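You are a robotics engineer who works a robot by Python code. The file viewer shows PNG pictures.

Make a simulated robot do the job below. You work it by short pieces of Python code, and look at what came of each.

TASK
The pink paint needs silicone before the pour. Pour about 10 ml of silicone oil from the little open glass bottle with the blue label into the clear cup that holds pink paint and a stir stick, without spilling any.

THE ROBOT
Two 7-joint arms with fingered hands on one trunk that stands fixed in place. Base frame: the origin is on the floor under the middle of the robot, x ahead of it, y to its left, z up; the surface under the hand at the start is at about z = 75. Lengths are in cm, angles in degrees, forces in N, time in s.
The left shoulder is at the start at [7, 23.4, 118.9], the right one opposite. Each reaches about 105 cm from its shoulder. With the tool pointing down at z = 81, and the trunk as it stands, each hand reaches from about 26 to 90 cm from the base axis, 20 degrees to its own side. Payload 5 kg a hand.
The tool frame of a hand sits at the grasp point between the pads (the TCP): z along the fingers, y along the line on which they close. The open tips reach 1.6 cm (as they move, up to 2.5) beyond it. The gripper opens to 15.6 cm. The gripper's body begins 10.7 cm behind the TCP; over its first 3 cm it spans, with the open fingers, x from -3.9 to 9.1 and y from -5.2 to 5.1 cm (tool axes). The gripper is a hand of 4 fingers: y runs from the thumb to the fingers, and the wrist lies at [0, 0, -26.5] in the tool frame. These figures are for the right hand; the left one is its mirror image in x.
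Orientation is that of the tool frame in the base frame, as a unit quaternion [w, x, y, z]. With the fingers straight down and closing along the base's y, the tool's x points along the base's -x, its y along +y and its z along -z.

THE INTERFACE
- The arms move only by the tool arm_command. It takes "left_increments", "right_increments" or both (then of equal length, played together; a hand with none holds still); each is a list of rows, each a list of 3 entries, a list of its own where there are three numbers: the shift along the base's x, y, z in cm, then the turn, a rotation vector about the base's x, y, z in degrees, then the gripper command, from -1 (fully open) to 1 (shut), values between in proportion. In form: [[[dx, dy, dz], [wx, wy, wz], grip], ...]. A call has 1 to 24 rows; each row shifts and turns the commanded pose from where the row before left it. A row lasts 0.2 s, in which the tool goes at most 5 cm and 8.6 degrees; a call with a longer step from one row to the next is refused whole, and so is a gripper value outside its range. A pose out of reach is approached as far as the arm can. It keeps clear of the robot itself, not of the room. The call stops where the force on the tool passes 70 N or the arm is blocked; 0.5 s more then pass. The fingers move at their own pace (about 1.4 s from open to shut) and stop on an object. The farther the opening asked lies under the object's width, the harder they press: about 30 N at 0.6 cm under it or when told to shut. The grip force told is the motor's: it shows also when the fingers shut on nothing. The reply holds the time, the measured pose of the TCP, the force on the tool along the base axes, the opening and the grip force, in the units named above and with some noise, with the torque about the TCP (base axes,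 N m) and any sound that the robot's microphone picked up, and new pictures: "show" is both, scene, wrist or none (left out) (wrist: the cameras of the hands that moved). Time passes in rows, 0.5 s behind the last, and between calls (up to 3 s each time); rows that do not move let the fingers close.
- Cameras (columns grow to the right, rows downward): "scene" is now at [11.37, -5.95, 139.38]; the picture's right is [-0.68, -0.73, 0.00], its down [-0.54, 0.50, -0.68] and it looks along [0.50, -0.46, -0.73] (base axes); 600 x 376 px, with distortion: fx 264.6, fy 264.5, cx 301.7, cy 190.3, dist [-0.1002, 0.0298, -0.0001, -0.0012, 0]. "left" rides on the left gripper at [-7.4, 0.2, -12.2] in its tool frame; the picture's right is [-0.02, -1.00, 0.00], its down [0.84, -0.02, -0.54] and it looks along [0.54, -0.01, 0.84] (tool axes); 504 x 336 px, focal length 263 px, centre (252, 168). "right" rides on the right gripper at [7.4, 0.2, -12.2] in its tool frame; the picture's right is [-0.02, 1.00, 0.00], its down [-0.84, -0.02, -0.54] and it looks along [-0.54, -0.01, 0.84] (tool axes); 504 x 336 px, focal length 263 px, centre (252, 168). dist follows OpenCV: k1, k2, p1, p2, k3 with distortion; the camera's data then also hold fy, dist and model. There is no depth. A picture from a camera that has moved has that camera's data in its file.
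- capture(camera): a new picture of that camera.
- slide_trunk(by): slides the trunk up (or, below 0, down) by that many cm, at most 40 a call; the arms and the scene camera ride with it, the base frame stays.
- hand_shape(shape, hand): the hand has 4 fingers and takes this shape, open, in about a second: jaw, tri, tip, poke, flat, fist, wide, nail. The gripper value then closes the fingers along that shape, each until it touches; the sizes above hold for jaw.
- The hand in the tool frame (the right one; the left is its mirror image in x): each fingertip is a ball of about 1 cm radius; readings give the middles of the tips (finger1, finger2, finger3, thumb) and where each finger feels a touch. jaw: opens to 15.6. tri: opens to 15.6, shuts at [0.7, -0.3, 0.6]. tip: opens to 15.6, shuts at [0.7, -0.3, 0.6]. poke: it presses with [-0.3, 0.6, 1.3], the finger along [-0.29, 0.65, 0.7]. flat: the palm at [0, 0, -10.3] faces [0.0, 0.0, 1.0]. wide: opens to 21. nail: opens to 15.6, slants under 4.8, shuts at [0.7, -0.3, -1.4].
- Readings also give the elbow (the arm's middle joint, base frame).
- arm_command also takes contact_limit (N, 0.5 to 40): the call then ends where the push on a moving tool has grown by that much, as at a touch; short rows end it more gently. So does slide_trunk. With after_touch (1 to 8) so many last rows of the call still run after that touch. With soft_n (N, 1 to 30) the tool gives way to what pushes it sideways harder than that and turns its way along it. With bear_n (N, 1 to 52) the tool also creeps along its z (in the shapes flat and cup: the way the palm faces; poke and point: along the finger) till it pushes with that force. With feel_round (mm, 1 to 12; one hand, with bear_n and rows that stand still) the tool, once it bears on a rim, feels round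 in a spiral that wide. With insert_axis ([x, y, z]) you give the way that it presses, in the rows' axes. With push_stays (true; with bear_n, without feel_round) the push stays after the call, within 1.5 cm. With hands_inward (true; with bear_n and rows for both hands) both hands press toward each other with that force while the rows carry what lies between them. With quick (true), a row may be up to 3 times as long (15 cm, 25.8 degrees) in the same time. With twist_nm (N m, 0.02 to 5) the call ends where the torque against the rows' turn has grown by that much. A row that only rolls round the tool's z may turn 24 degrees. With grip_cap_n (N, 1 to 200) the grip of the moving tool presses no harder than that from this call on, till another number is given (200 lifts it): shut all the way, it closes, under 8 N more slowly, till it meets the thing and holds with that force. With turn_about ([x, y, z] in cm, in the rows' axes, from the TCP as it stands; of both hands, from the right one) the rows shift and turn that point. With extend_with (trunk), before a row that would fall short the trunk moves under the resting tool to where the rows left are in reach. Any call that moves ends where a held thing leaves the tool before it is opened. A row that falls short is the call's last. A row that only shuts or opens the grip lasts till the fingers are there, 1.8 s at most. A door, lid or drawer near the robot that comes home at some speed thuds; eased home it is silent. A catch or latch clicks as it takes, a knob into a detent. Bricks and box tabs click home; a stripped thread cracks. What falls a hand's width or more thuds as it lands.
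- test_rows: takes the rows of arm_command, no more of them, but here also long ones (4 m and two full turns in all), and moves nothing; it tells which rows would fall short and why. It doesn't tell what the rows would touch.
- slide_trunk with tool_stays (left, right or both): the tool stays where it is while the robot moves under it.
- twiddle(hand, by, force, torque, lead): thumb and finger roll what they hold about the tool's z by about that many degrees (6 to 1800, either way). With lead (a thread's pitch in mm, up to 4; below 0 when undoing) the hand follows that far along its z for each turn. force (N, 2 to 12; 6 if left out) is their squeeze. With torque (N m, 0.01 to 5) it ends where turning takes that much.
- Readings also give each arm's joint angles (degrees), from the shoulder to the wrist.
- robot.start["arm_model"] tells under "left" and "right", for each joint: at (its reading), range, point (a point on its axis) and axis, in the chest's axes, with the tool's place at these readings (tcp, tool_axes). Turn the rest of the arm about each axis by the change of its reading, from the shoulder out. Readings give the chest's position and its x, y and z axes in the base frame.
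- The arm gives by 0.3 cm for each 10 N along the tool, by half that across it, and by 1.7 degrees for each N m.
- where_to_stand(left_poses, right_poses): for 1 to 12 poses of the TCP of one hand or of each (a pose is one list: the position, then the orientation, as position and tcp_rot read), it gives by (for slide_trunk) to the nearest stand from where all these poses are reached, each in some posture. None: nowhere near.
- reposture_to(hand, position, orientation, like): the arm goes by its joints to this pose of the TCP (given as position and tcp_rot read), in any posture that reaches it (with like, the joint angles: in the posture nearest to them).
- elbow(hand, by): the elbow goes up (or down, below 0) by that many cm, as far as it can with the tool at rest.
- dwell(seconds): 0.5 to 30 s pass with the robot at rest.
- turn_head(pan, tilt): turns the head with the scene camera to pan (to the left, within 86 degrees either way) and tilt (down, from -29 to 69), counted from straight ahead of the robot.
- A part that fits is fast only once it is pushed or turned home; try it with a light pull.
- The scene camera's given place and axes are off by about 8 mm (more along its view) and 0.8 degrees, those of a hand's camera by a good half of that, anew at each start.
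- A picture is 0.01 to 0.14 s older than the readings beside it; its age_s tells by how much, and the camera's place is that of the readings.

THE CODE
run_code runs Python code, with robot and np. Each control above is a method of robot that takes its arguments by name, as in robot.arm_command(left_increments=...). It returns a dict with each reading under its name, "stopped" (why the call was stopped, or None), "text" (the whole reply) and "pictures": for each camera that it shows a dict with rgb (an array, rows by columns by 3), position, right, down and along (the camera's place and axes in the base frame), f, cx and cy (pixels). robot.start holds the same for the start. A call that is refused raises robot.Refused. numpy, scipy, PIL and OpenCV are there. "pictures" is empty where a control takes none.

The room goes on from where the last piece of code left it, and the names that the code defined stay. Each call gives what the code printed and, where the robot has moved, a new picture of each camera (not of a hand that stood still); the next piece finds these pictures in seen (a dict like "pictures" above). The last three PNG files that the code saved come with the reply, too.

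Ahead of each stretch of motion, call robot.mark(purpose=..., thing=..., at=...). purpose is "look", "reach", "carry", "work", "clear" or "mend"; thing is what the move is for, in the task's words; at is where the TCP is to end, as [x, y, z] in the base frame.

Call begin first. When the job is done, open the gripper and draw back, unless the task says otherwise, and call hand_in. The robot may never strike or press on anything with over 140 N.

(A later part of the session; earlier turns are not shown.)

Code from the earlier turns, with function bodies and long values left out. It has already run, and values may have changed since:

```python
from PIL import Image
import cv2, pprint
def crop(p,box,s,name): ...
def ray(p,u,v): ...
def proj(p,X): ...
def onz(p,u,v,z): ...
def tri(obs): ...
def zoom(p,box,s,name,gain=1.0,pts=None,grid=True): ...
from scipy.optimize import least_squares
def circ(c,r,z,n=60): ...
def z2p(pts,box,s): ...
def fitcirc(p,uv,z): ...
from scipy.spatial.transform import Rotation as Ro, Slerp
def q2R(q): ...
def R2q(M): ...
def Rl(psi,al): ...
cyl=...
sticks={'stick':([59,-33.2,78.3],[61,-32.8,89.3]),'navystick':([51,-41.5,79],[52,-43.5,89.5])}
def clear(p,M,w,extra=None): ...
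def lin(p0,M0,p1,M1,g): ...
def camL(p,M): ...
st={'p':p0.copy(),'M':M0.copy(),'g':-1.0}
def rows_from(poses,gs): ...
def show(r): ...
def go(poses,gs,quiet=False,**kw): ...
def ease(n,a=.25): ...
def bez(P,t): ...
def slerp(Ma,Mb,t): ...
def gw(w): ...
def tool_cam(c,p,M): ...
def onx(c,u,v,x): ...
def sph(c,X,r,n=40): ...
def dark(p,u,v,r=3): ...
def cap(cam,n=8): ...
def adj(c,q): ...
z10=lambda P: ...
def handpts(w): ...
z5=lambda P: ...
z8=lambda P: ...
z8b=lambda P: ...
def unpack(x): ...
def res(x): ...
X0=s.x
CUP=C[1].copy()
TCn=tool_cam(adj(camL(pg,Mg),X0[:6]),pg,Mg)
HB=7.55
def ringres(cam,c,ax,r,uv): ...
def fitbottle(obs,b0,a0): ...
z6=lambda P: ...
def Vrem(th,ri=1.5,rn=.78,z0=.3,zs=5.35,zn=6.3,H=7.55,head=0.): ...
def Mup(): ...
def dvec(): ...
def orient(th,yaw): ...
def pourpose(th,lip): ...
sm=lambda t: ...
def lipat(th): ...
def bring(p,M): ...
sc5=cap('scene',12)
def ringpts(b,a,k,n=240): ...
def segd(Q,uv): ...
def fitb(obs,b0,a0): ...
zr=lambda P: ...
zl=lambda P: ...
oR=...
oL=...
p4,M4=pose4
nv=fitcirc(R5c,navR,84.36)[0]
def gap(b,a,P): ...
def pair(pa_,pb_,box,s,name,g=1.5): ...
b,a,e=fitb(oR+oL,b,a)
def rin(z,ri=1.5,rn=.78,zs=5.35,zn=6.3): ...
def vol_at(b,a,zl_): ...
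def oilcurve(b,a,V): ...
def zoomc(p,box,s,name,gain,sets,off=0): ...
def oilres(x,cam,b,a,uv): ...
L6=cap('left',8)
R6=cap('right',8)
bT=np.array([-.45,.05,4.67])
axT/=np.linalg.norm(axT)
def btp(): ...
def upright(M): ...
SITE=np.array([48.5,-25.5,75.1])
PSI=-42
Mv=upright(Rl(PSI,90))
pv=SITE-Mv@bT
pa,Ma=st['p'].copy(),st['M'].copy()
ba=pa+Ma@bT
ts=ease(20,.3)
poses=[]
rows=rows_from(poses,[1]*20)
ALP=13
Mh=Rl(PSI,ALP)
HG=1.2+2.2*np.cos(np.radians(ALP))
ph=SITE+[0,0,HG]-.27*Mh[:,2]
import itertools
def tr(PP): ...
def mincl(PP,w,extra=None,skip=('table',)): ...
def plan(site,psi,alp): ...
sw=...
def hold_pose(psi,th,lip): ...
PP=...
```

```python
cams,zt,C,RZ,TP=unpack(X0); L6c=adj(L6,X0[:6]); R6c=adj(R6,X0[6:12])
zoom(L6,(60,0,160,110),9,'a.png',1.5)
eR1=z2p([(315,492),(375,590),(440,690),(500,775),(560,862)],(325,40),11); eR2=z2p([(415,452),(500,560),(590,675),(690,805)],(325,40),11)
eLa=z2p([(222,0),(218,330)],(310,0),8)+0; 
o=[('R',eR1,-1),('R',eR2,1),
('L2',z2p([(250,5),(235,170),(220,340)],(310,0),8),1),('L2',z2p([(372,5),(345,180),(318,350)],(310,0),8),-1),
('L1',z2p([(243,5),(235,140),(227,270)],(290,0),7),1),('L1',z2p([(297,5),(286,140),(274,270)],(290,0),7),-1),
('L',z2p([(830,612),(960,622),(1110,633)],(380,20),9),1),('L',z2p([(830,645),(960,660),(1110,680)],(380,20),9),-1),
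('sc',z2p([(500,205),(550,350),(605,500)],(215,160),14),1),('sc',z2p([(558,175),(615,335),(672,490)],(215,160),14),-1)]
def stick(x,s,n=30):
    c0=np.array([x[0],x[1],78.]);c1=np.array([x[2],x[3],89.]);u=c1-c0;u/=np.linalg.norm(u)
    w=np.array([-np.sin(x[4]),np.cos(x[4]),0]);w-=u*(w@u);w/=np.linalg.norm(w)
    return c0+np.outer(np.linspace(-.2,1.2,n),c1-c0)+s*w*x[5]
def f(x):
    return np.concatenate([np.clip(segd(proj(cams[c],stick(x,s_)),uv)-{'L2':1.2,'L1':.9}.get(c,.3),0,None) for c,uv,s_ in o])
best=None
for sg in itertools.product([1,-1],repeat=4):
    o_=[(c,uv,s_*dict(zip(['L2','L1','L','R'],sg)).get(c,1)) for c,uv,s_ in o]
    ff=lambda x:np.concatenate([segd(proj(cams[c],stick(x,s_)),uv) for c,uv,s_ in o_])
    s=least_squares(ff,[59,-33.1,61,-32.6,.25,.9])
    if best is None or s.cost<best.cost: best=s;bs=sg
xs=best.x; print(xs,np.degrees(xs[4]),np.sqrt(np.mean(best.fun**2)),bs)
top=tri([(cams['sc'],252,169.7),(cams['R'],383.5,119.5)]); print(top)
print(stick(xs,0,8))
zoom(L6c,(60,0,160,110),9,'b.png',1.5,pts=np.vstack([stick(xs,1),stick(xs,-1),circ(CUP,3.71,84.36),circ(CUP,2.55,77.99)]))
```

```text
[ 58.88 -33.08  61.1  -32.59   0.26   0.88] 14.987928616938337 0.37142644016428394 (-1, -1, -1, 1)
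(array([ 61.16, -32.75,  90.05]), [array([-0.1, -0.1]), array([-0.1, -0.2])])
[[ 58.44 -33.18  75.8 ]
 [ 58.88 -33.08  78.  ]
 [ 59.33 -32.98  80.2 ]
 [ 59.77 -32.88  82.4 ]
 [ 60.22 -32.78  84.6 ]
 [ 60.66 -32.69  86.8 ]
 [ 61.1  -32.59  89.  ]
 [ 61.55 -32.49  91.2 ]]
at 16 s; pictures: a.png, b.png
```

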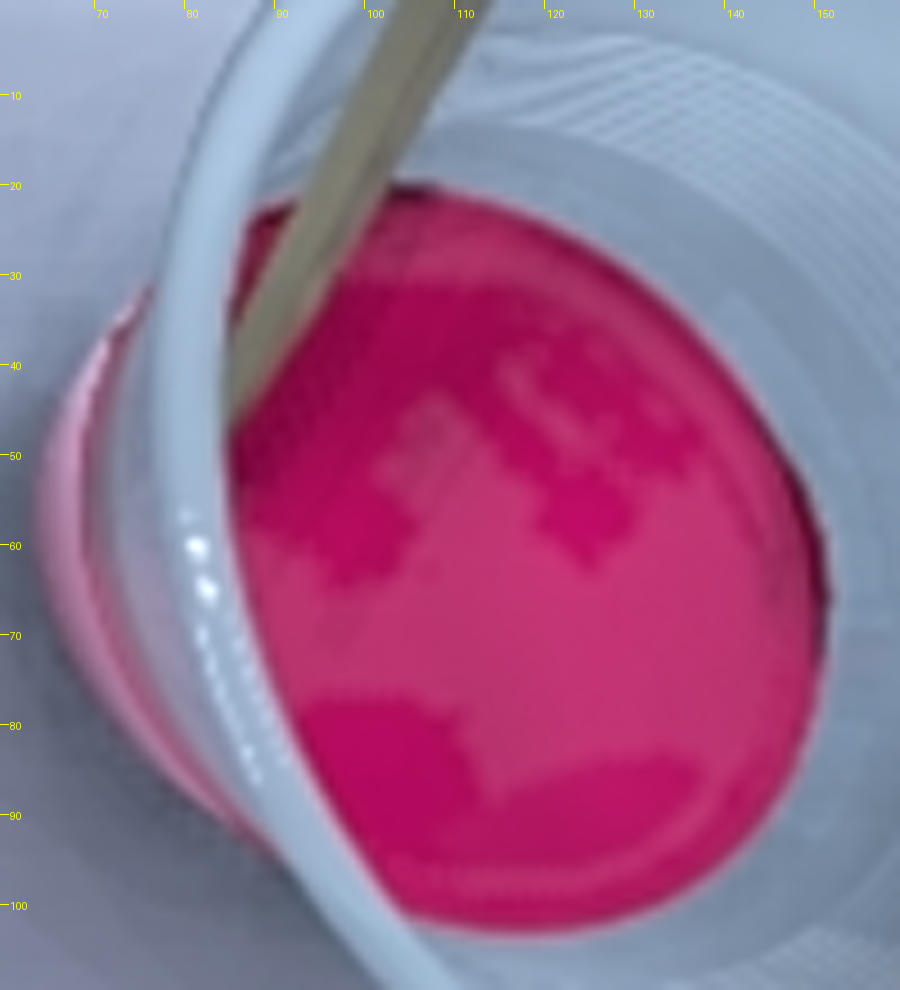

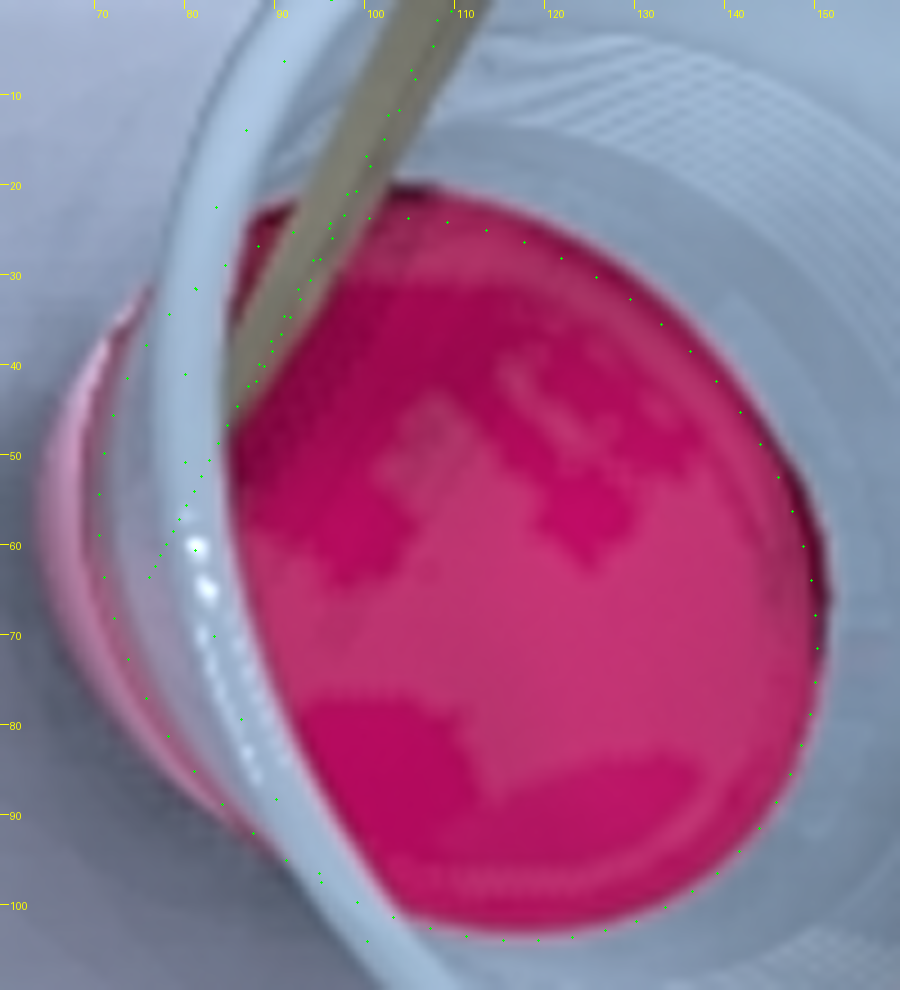

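```python
SP=np.vstack([stick(xs,s_,60) for s_ in np.linspace(-1,1,7)]); SP=SP[SP[:,2]<90.2]
sticks.pop('stick',None)
def handpts(w):
    P=[]
    for sx in(-2.2,2.2):
        for sy in(-1,1):
            k=w/6
            J=np.array([[sx,sy*4,-10.3],[sx,sy*(4.4+1.9*k),-5.2-.3*k],[sx,sy*(2.7+2.95*k),-1.6],[sx,sy*(.95+3.25*k),.3]])
            for j,(a,b) in enumerate(zip(J[:-1],J[1:])):
                for t in np.linspace(0,1,6): P.append([*(a+(b-a)*t),1.45 if j<2 else 1.45-.45*t])
    for x in np.linspace(-2.7,2.7,4):
        for y in np.linspace(-4.1,4.1,5):
            for z in(-11.7,-13.5,-15): P.append([x,y,z,1.5])
    for z in(-18,-21,-24,-26.5): P.append([0,0,z,4.5])
    for y in(-1.2,0,1.2): P.append([-7.6,y,-13,2.0])
    return np.array(P)
_clear=clear
def clear(p,M,w,extra=None):
    o=_clear(p,M,w,extra); H=handpts(w) if extra is None else np.r_[handpts(w),extra]; X=H[:,:3]@M.T+p
    d=(np.linalg.norm(X[:,None]-SP[None],axis=2).min(1)-H[:,3]-.08).min()
    if d<4:o['stick']=round(float(d),1)
    return o
PS=-75; hh=np.array([np.cos(np.radians(PS)),np.sin(np.radians(PS)),0]); lf=np.cross([0,0,1],hh)
def pp(th): return hold_pose(PS,th,np.r_[CUP,90.0+max(0,75-th)*.04]+.5*hh-1.1*lf)
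for th in(64,72,78,84,88): print(th,pp(th)[0],clear(*pp(th),0,btp()))
pa,Ma=st['p'].copy(),st['M'].copy(); pe,Me=pp(64)
poses=[(bez([pa,pa+[.6,-.8,1.6],pe+[-1,.4,.9],pe],t),slerp(Ma,Me,t)) for t in ease(14,.35)]
for p,M in poses: print(p,round(np.degrees(np.arccos((M@axT)[2]))),clear(p,M,0,btp()))
rows=rows_from(poses,[1]*14); print(max(np.linalg.norm(r[1]) for r in rows))
print(tr(poses+[pp(t) for t in(70,76,82,88,94)]))
```

```text
64 [ 56.72 -37.17  89.87] {'pinkcup': 2.1, 'navy': 2.7, 'navystick': 3.6, 'stick': 1.2}
72 [ 56.73 -37.22  89.96] {'pinkcup': 1.3, 'navy': 2.3, 'navystick': 3.5, 'stick': 1.1}
78 [ 56.73 -37.22  90.15] {'pinkcup': 0.9, 'navy': 2.2, 'navystick': 3.5, 'stick': 1.0}
84 [ 56.72 -37.19  90.45] {'pinkcup': 0.6, 'navy': 2.2, 'navystick': 3.5, 'stick': 0.9}
88 [ 56.71 -37.15  90.66] {'pinkcup': 0.4, 'navy': 2.2, 'navystick': 3.6, 'stick': 0.9}
[ 52.21 -32.5   89.07] 47 {'pinkcup': 1.1, 'navy': 1.0, 'stick': 3.3}
[ 52.28 -32.59  89.22] 48 {'pinkcup': 1.2, 'navy': 1.0, 'stick': 3.3}
[ 52.43 -32.79  89.46] 49 {'pinkcup': 1.3, 'navy': 1.0, 'stick': 3.3}
[ 52.71 -33.13  89.74] 51 {'pinkcup': 1.5, 'navy': 1.2, 'stick': 3.1}
[ 53.15 -33.65  90.03] 53 {'pinkcup': 1.7, 'navy': 1.5, 'stick': 2.9}
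[ 53.7  -34.29  90.25] 55 {'pinkcup': 2.0, 'navy': 1.8, 'navystick': 3.9, 'stick': 2.5}
[ 54.3  -34.97  90.38] 56 {'pinkcup': 2.3, 'navy': 2.0, 'navystick': 3.4, 'stick': 2.1}
[ 54.92 -35.63  90.42] 58 {'pinkcup': 2.7, 'navy': 2.3, 'navystick': 3.0, 'stick': 1.8}
[ 55.51 -36.23  90.37] 60 {'pinkcup': 2.8, 'navy': 2.5, 'navystick': 2.9, 'stick': 1.5}
[ 56.02 -36.69  90.25] 62 {'pinkcup': 2.6, 'navy': 2.8, 'navystick': 3.0, 'stick': 1.3}
[ 56.36 -36.96  90.11] 63 {'pinkcup': 2.5, 'navy': 3.0, 'navystick': 3.2, 'stick': 1.3}
[ 56.57 -37.09  89.98] 63 {'pinkcup': 2.3, 'navy': 2.8, 'navystick': 3.4, 'stick': 1.2}
[ 56.68 -37.15  89.9 ] 64 {'pinkcup': 2.1, 'navy': 2.7, 'navystick': 3.6, 'stick': 1.2}
[ 56.72 -37.17  89.87] 64 {'pinkcup': 2.1, 'navy': 2.7, 'navystick': 3.6, 'stick': 1.2}
5.099429485603343
every row is in reach
at 16 s; pictures: scene
```

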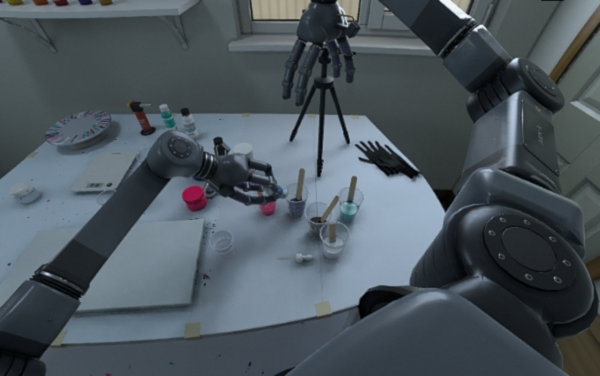

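```python
robot.mark(purpose='carry',thing='little glass bottle of silicone oil',at=list(map(float,pe)))
r=go(poses,1)
def snap(n=12): return {'L':adj(cap('left',n),X0[:6]),'R':adj(cap('right',n),X0[6:12]),'S':adj(cap('scene',2*n),X0[12:18]),'p':st['p'].copy(),'M':st['M'].copy()}
K64=snap()
def bw(K): return K['p']+K['M']@bT,K['M']@axT
def over(K): 
    b,a=bw(K); return [(np.vstack([ringpts(b,a,k,40) for k in('mouth','bluetop','bluelow','white')]),'lime'),(np.vstack([circ(CUP,3.71,84.36),circ(CUP,2.55,77.99),stick(xs,1),stick(xs,-1)]),'yellow')]
zoomc(K64['L'],(0,40,320,260),4,'a.png',1.7,over(K64)); zoomc(K64['R'],(300,20,440,140),8,'b.png',1.3,over(K64)); zoomc(K64['S'],(235,150,315,225),12,'c.png',1.6,[])
```

```text
t: 19.3
left_position: [56.57, -37.22, 89.74]
left_tcp_rot: [0.04, -0.091, 0.836, -0.539]
left_ft_force: [0.5, -0.1, -1.0]
left_ft_torque: [-0.01, -0.01, -0.03]
left_width: 0.0
left_grip_force: 11.2
left_shape: jaw
left_fingertips: [[-2.25, 0.72, 0.59], [2.17, 0.58, 0.61], [2.25, -0.68, 0.57], [-2.23, -0.45, 0.6]]
left_joint angles: [53.5, 8.7, -73.1, 77.4, -96.1, 30.0, -32.9]
left_elbow: [35.74, 25.41, 98.63]
left joints allow a turn about the tool's z of: [140.0, -210.0]
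trunk travel left (down, up): [-57.5, 36.5]
chest position: [0.04, 0.01, 118.88]
at 21 s; pictures: scene, left, a.png, b.png, c.png
```

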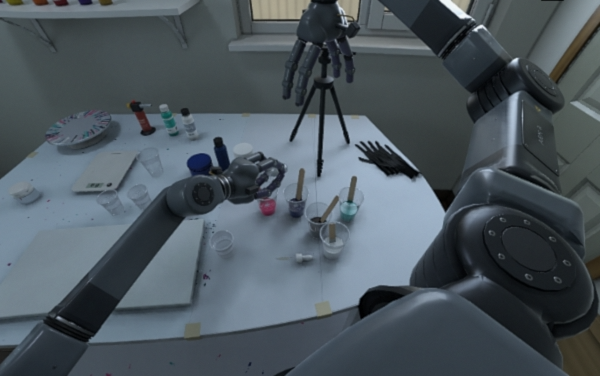

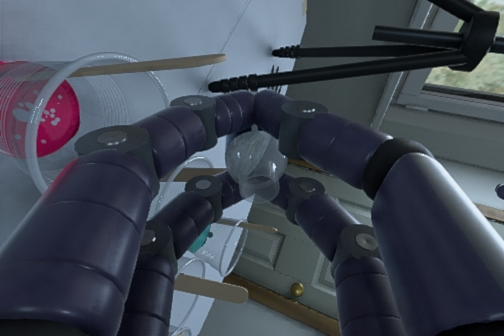

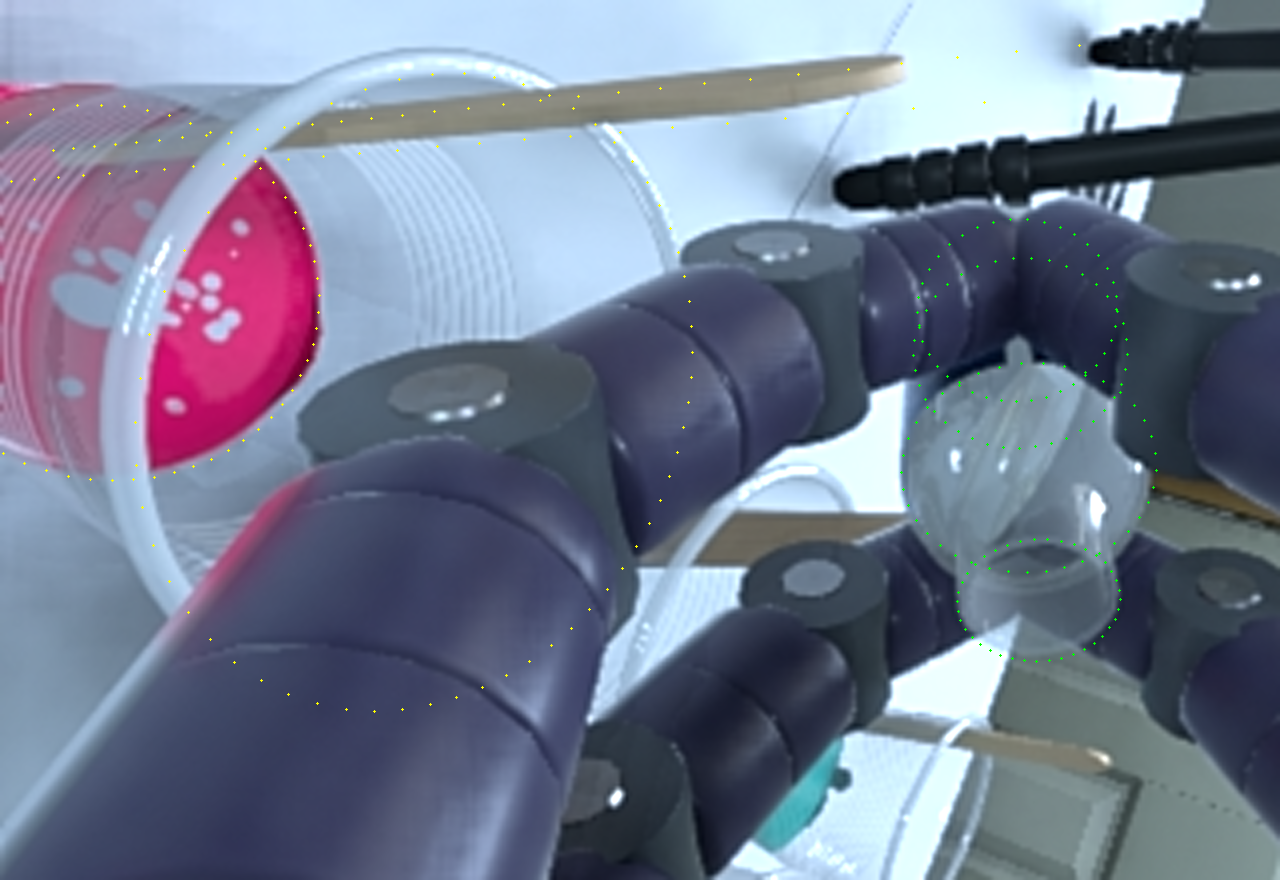

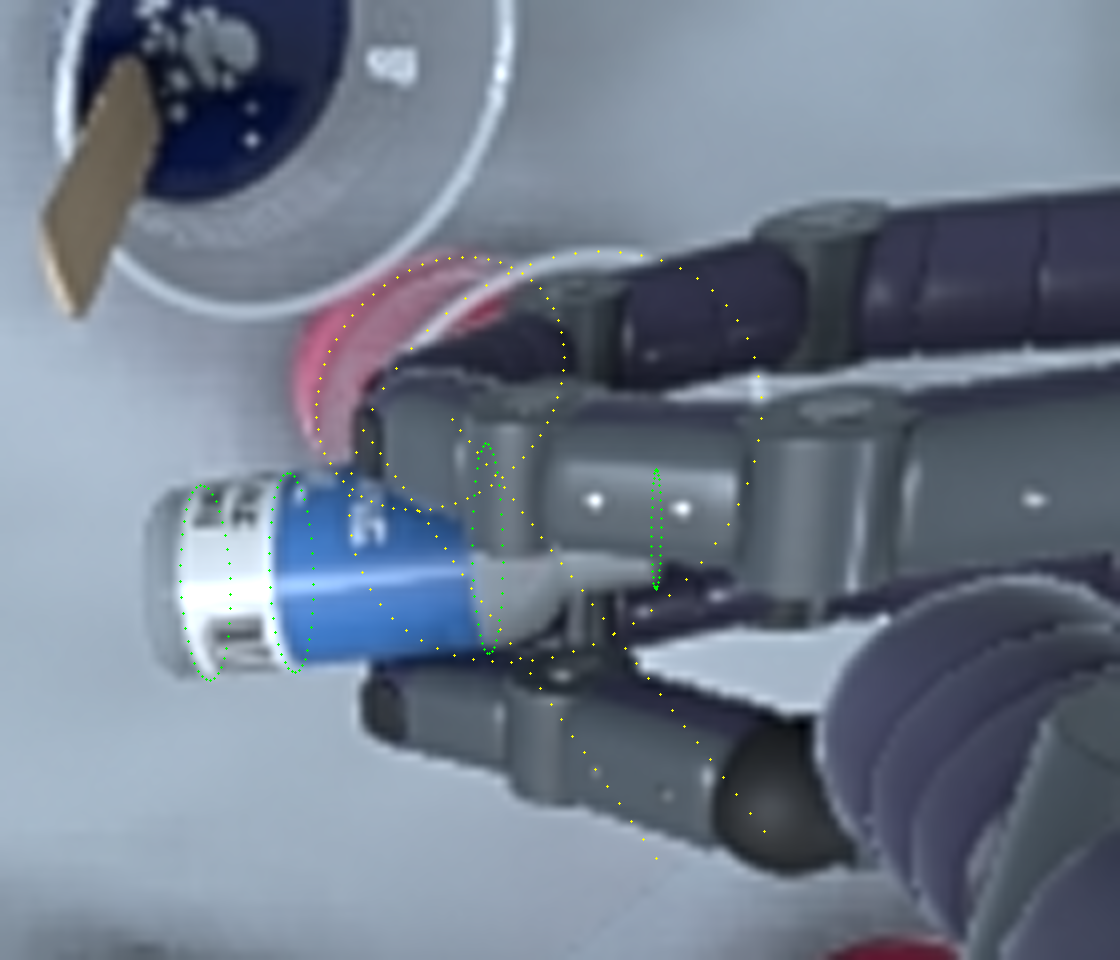

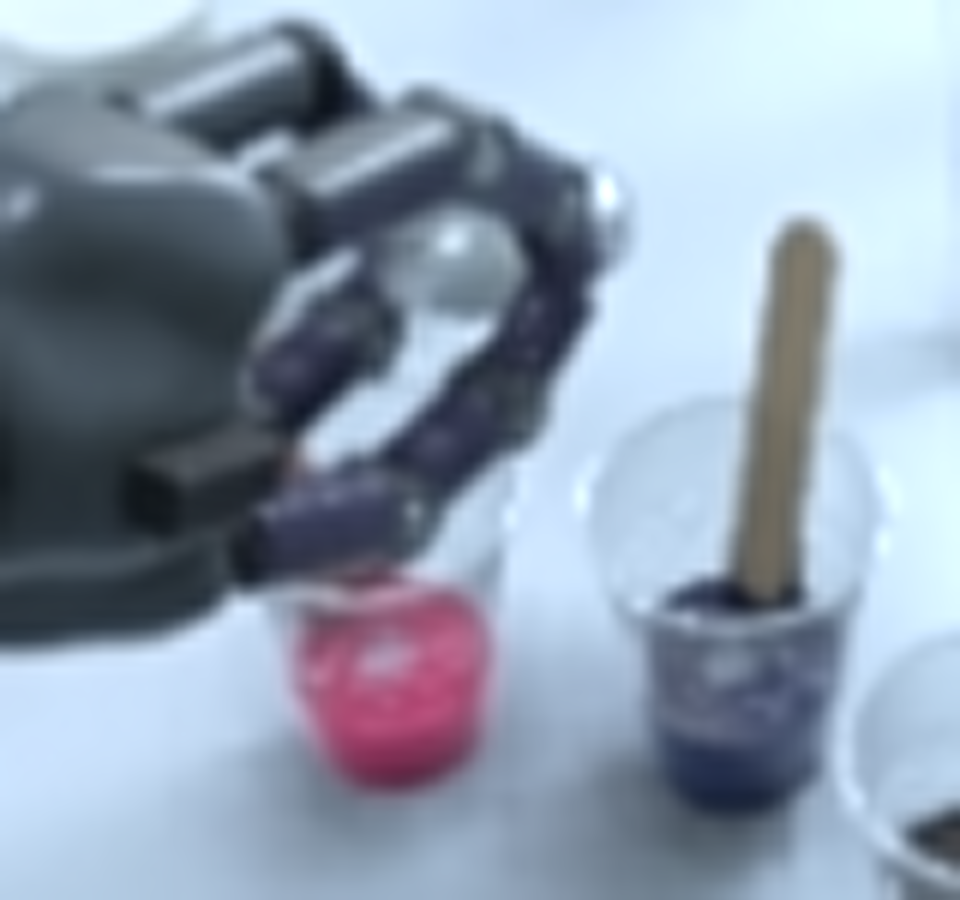

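```python
K64b=snap()
pair(sc5,K64b['S'],(250,180,370,265),5,'a.png',1.5)
pair(R6,K64b['R'],(295,0,375,70),7,'b.png',1.3)
pair(K64['L'],K64b['L'],(0,55,110,175),5,'c.png',1.6)
```

```text
at 21 s; pictures: a.png, b.png, c.png
```

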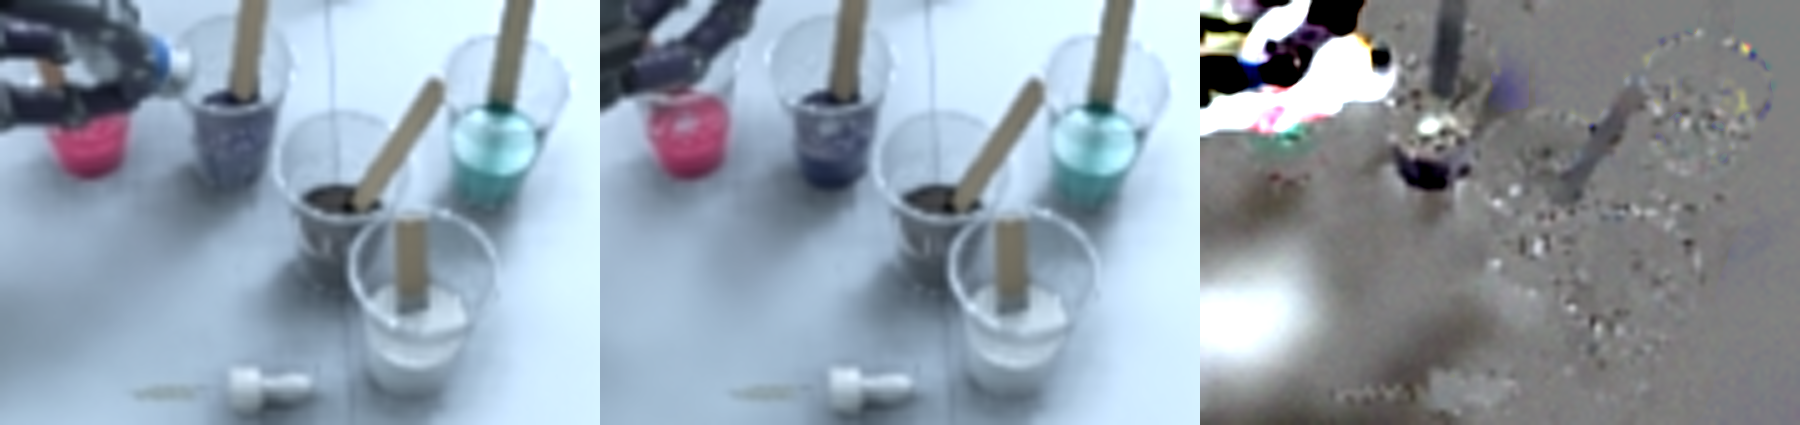

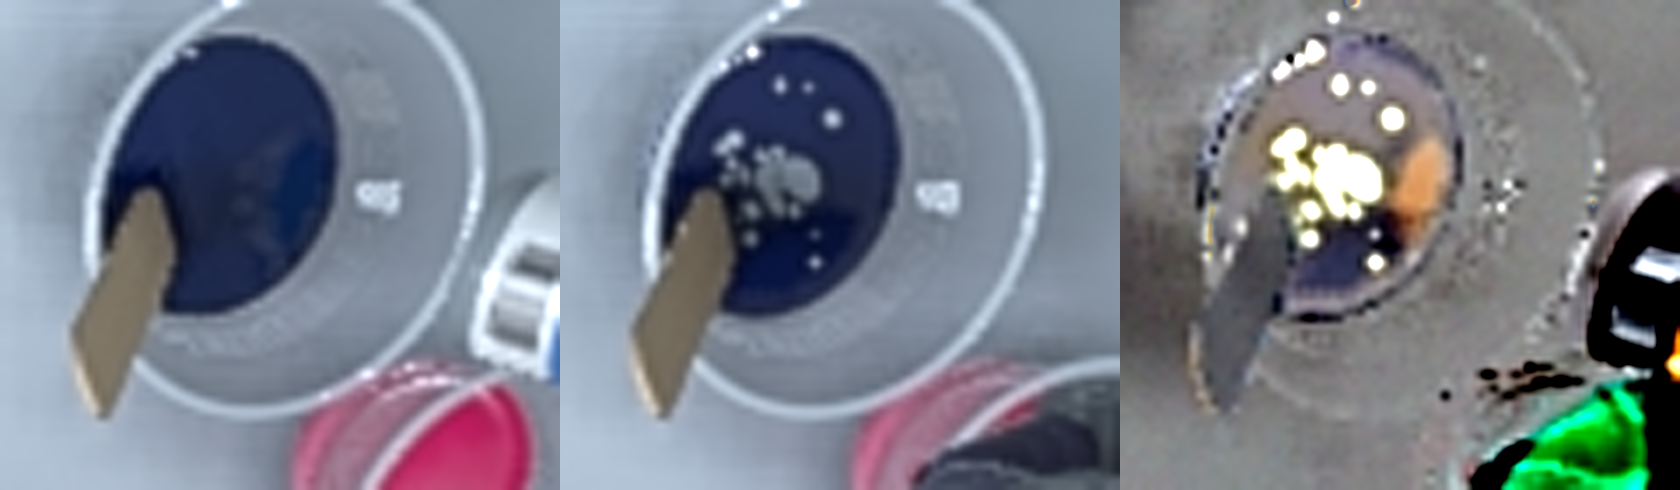

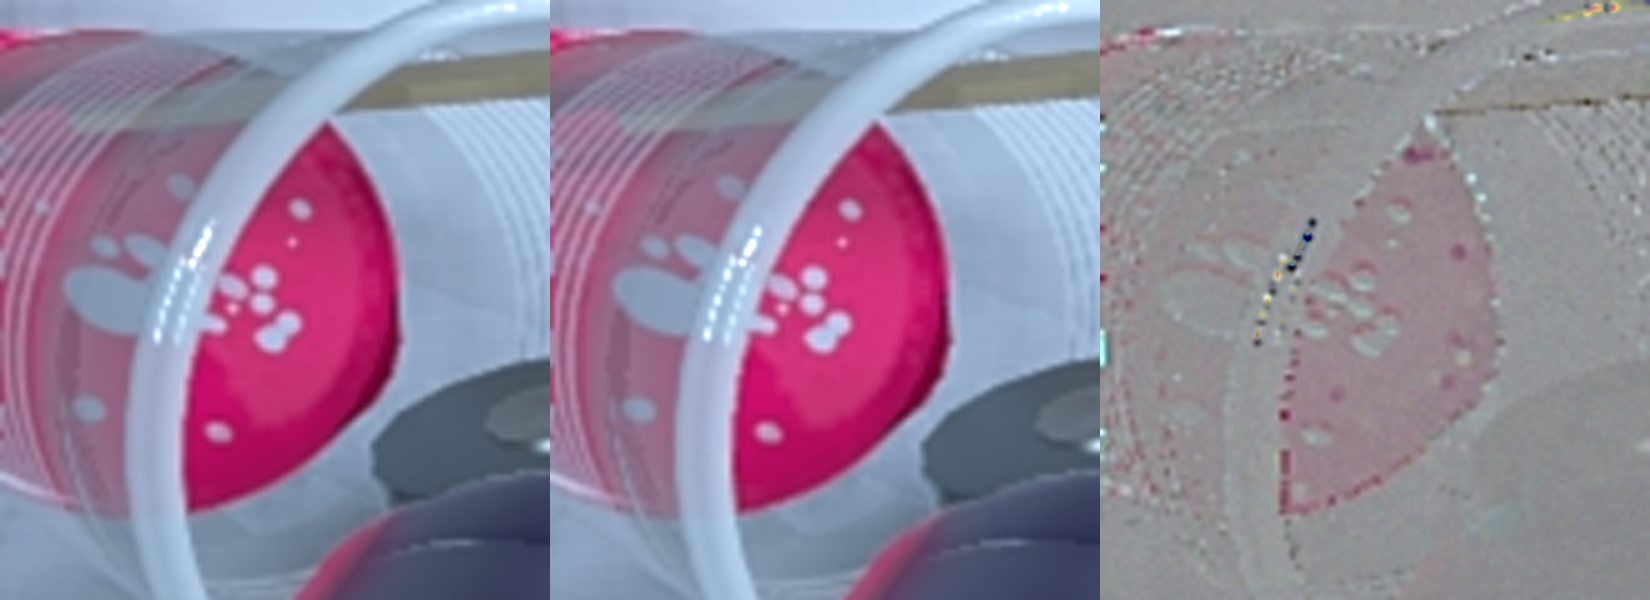

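```python
def ortho(p,c,z,half=3.2,n=480,g=1.5):
    xs_=np.linspace(-half,half,n); X,Y=np.meshgrid(xs_,-xs_); P=np.c_[c[0]+X.ravel(),c[1]+Y.ravel(),np.full(n*n,z)]
    uv=proj(p,P).astype(np.float32); return np.clip(cv2.remap(p['f32'].astype(np.float32),uv[:,0].reshape(n,n),uv[:,1].reshape(n,n),cv2.INTER_CUBIC)*g,0,255).astype(np.uint8)
Image.fromarray(np.hstack([ortho(K64b['L'],CUP,78.0),ortho(K64b['R'],nv,78.6),ortho(L6c,CUP,78.0)])).save('a.png')
def oilc(b,a,ri,h):
    zl_=(b+a*h)[2]; e1=np.cross(a,[0,0,1.]);e1/=np.linalg.norm(e1);dn=np.cross(a,e1); dn*=-np.sign(dn[2])
    z=np.linspace(.3,7.55,120);rr=rin(z,ri=ri);x=(b[2]+z*a[2]-zl_)/-dn[2]; k=np.abs(x)<rr; y=np.sqrt(rr[k]**2-x[k]**2)
    c=b+np.outer(z[k],a)+np.outer(x[k],dn); return np.vstack([c+np.outer(y,e1),c-np.outer(y,e1)])
b,a=bw(K64b)
zoomc(K64b['L'],(205,115,295,215),10,'b.png',3,[],35)
zoomc(K64b['L'],(205,115,295,215),10,'c.png',3,[(oilc(b,a,1.33,4.5),'red'),(oilc(b,a,1.33,4.0),'yellow')],35)
```

```text
at 21 s; pictures: a.png, b.png, c.png
```

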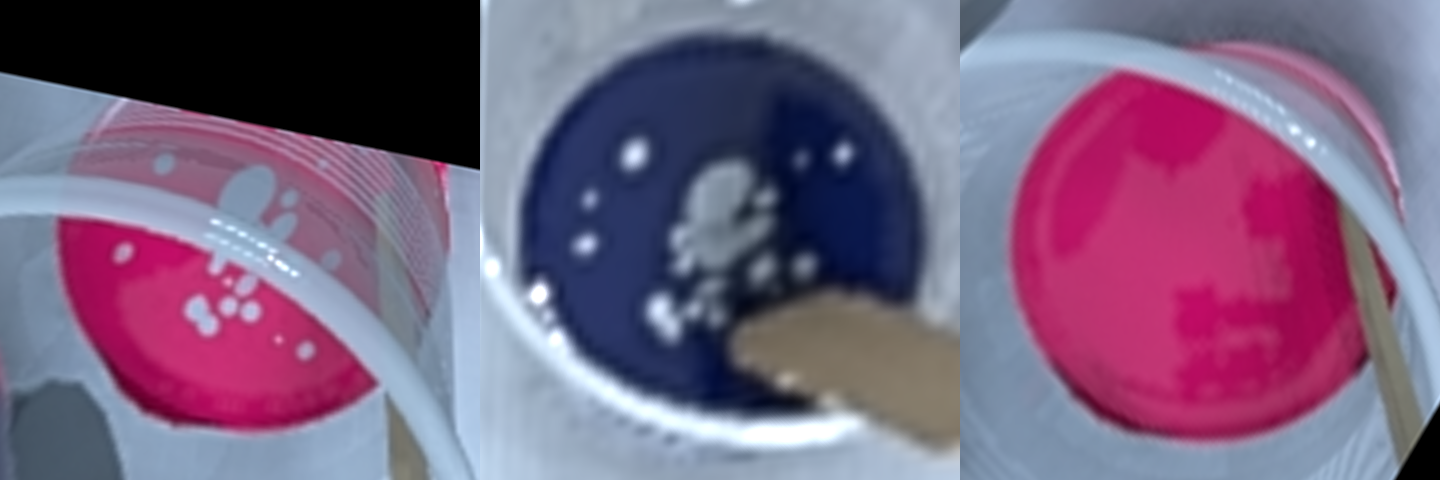

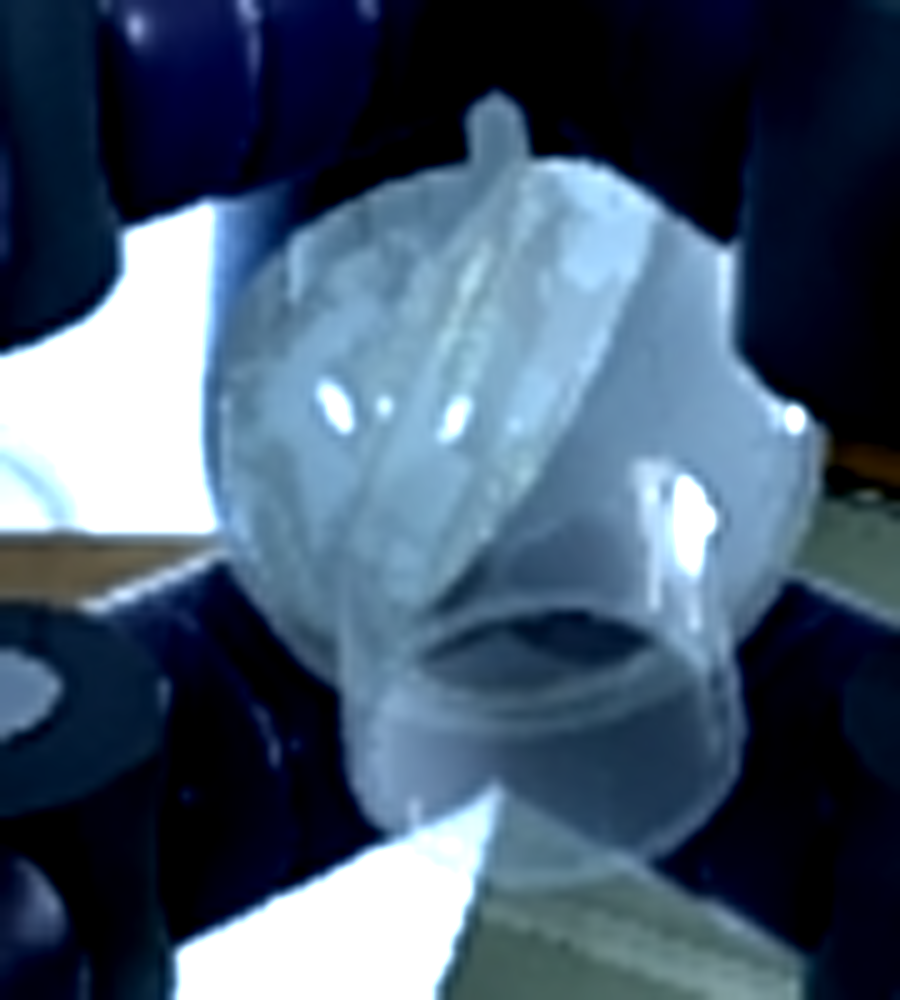

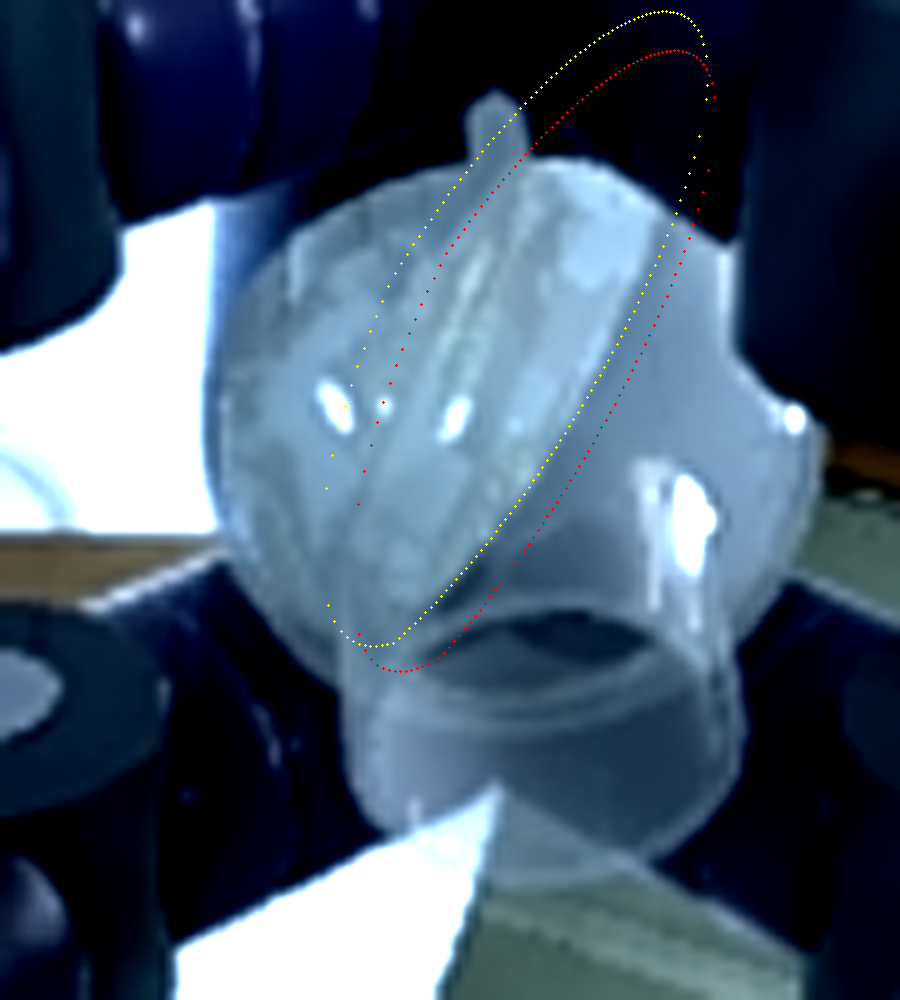

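```python
def big(p,box,s,name,g,off):
    zoomc(p,box,s,name,g,[],off)
big(K64b['S'],(200,195,330,275),9,'a.png',3.0,60)
big(K64b['R'],(270,0,504,150),5,'b.png',2.5,70)
big(L6,(0,0,330,330),3,'c.png',3.0,70)
zr2=lambda P:z2p(P,(300,20),8)
o64=[(K64b['R'],'white',zr2([(195,490),(182,540),(180,590),(186,640),(200,670)])),(K64b['R'],'bluelow',zr2([(285,478),(273,530),(272,580),(277,630),(292,665)])),(K64b['R'],'bluetop',zr2([(468,560),(473,600),(483,645)])),(K64b['R'],'mouth',zr2([(655,560),(655,585)]))]
# everything in the tool frame
def intool(c,p,M): o=tool_cam(c,p,M); return o
obsT=[(intool(c,p4,M4),k,uv) for c,k,uv in oR+oL]+[(intool(c,K64b['p'],K64b['M']),k,uv) for c,k,uv in o64]
print(fitb(obsT,bT,axT),bT,axT)
print(K64b['L']['position'],adj(camL(K64b['p'],K64b['M']),X0[:6])['position'],K64b['L']['along'],adj(camL(K64b['p'],K64b['M']),X0[:6])['along'])
```

```text
(array([-0.44,  0.16,  4.65]), array([ 0.06, -0.04, -1.  ]), np.float64(0.9251672564554261)) [-0.45  0.05  4.67] [ 0.07 -0.02 -1.  ]
[ 61.61 -24.83  94.31] [ 61.56 -24.82  94.47] [-0.39 -0.86 -0.32] [-0.39 -0.86 -0.32]
at 21 s; pictures: a.png, b.png, c.png
```

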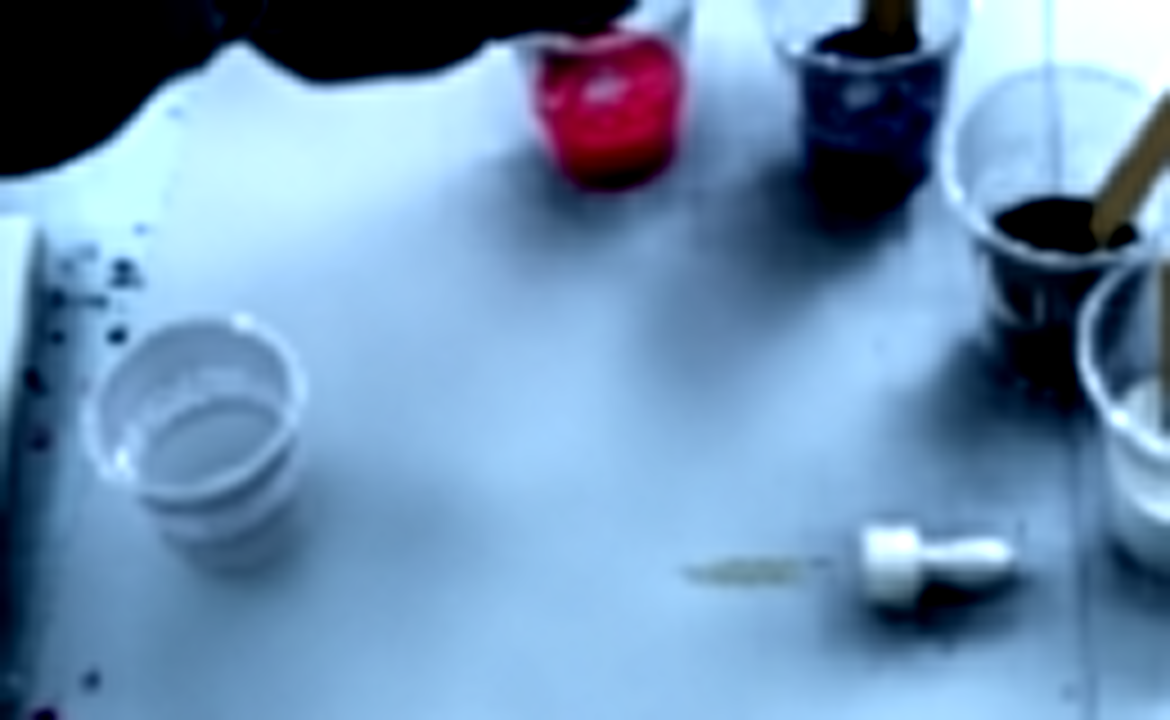

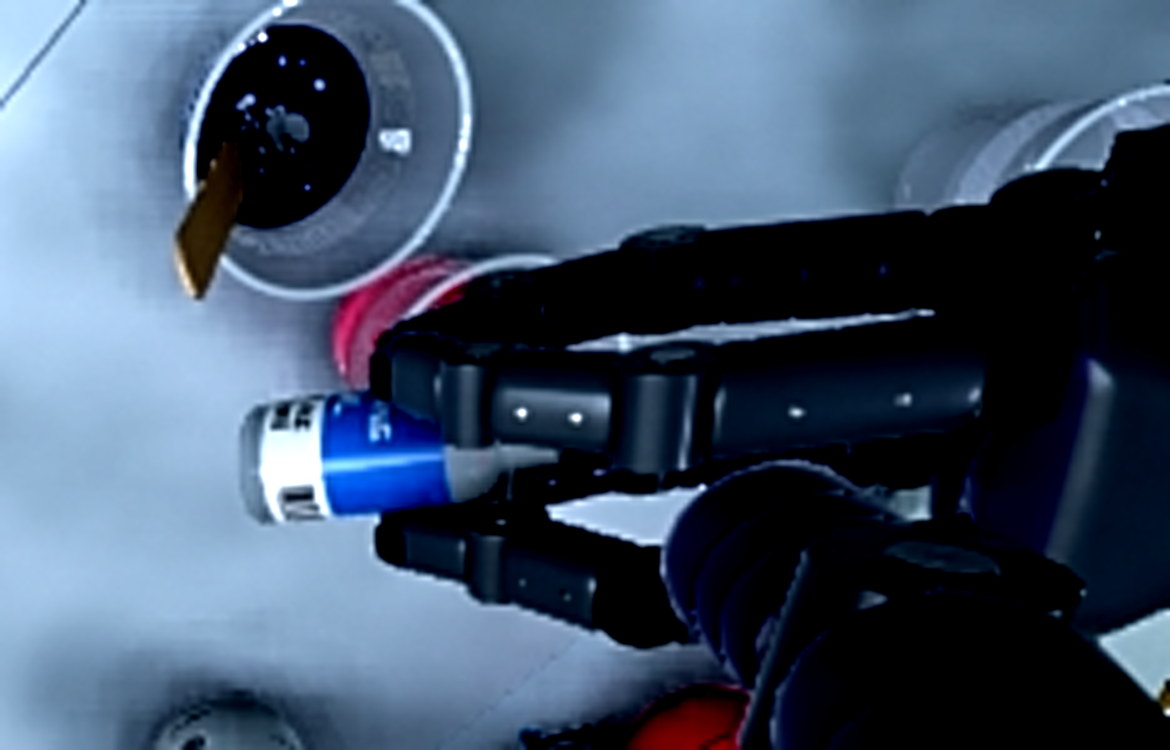

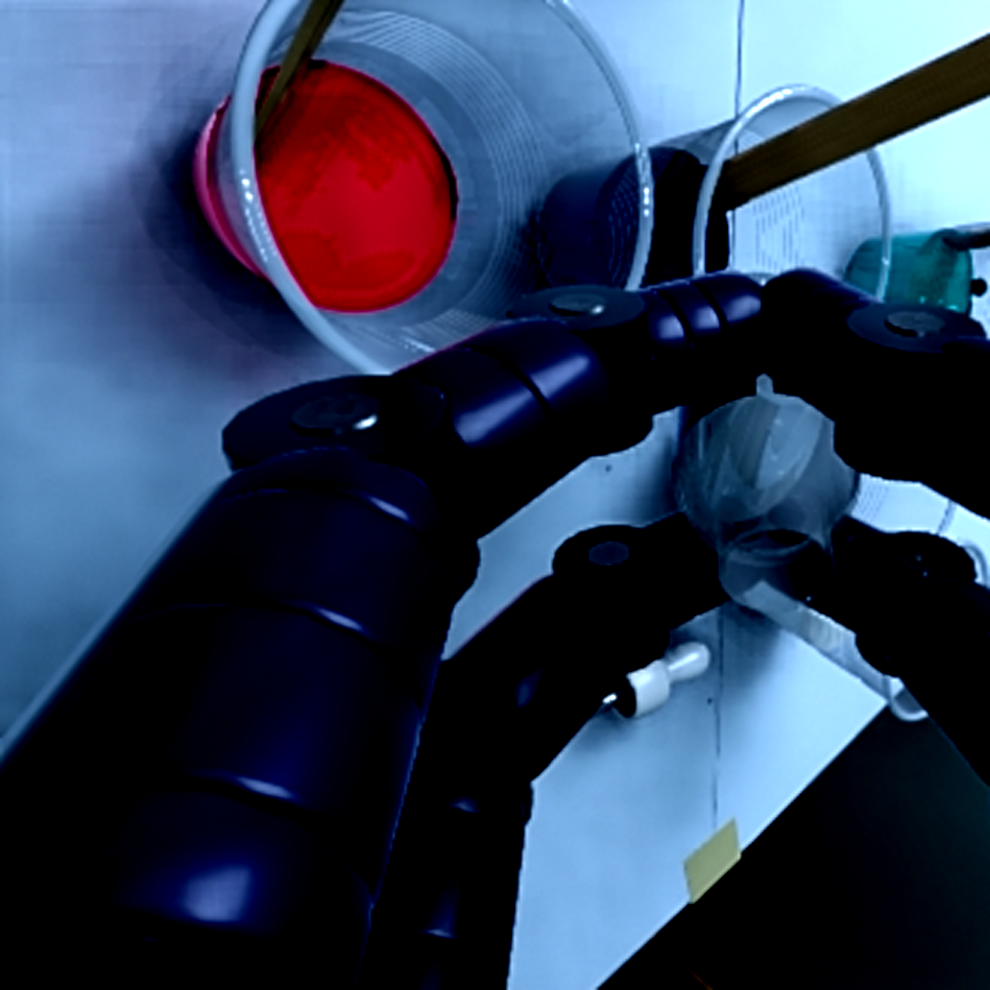

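```python
bT=np.array([-.44,.16,4.65]); axT=np.array([.06,-.04,-1]); axT/=np.linalg.norm(axT)
TH=np.degrees(np.arccos((st['M']@axT)[2])); print(TH)
def tilt(to,n,hold=0):
    global TH
    pa,Ma=st['p'].copy(),st['M'].copy(); p0_,M0_=pp(TH); poses=[]
    for t in ease(n,.35):
        p,M=pp(TH+(to-TH)*t); poses.append((p+(pa-p0_)*(1-t),slerp(M,Ma@M0_.T@M,1-t)))
    poses+= [poses[-1]]*hold
    r=go(poses,1); TH=to; return r
def views(K):
    zoomc(K['L'],(0,40,320,260),4,'a.png',1.7,[]); zoomc(K['R'],(290,0,440,130),7,'b.png',1.3,[]); zoomc(K['S'],(235,150,315,225),12,'c.png',1.6,[])
robot.mark(purpose='work',thing='pour silicone oil into the cup of pink paint',at=list(map(float,pp(74)[0])))
r=tilt(74,7)
K74=snap(8); views(K74)
```

```text
62.85780512219314
t: 23.1
left_position: [56.86, -37.31, 90.11]
left_tcp_rot: [0.058, -0.083, 0.78, -0.618]
left_ft_force: [-0.4, 0.2, -0.8]
left_ft_torque: [0.0, 0.01, -0.01]
left_width: 0.0
left_grip_force: 11.9
left_shape: jaw
left_fingertips: [[-2.25, 0.72, 0.59], [2.17, 0.58, 0.61], [2.25, -0.68, 0.57], [-2.23, -0.45, 0.6]]
left_joint angles: [41.7, 7.9, -67.0, 77.0, -84.4, 23.3, -56.5]
left_elbow: [31.42, 25.22, 93.26]
left joints allow a turn about the tool's z of: [110.0, -360.0]
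trunk travel left (down, up): [-57.5, 36.5]
chest position: [0.04, 0.01, 118.88]
at 24 s; pictures: scene, left, a.png, b.png, c.png
```

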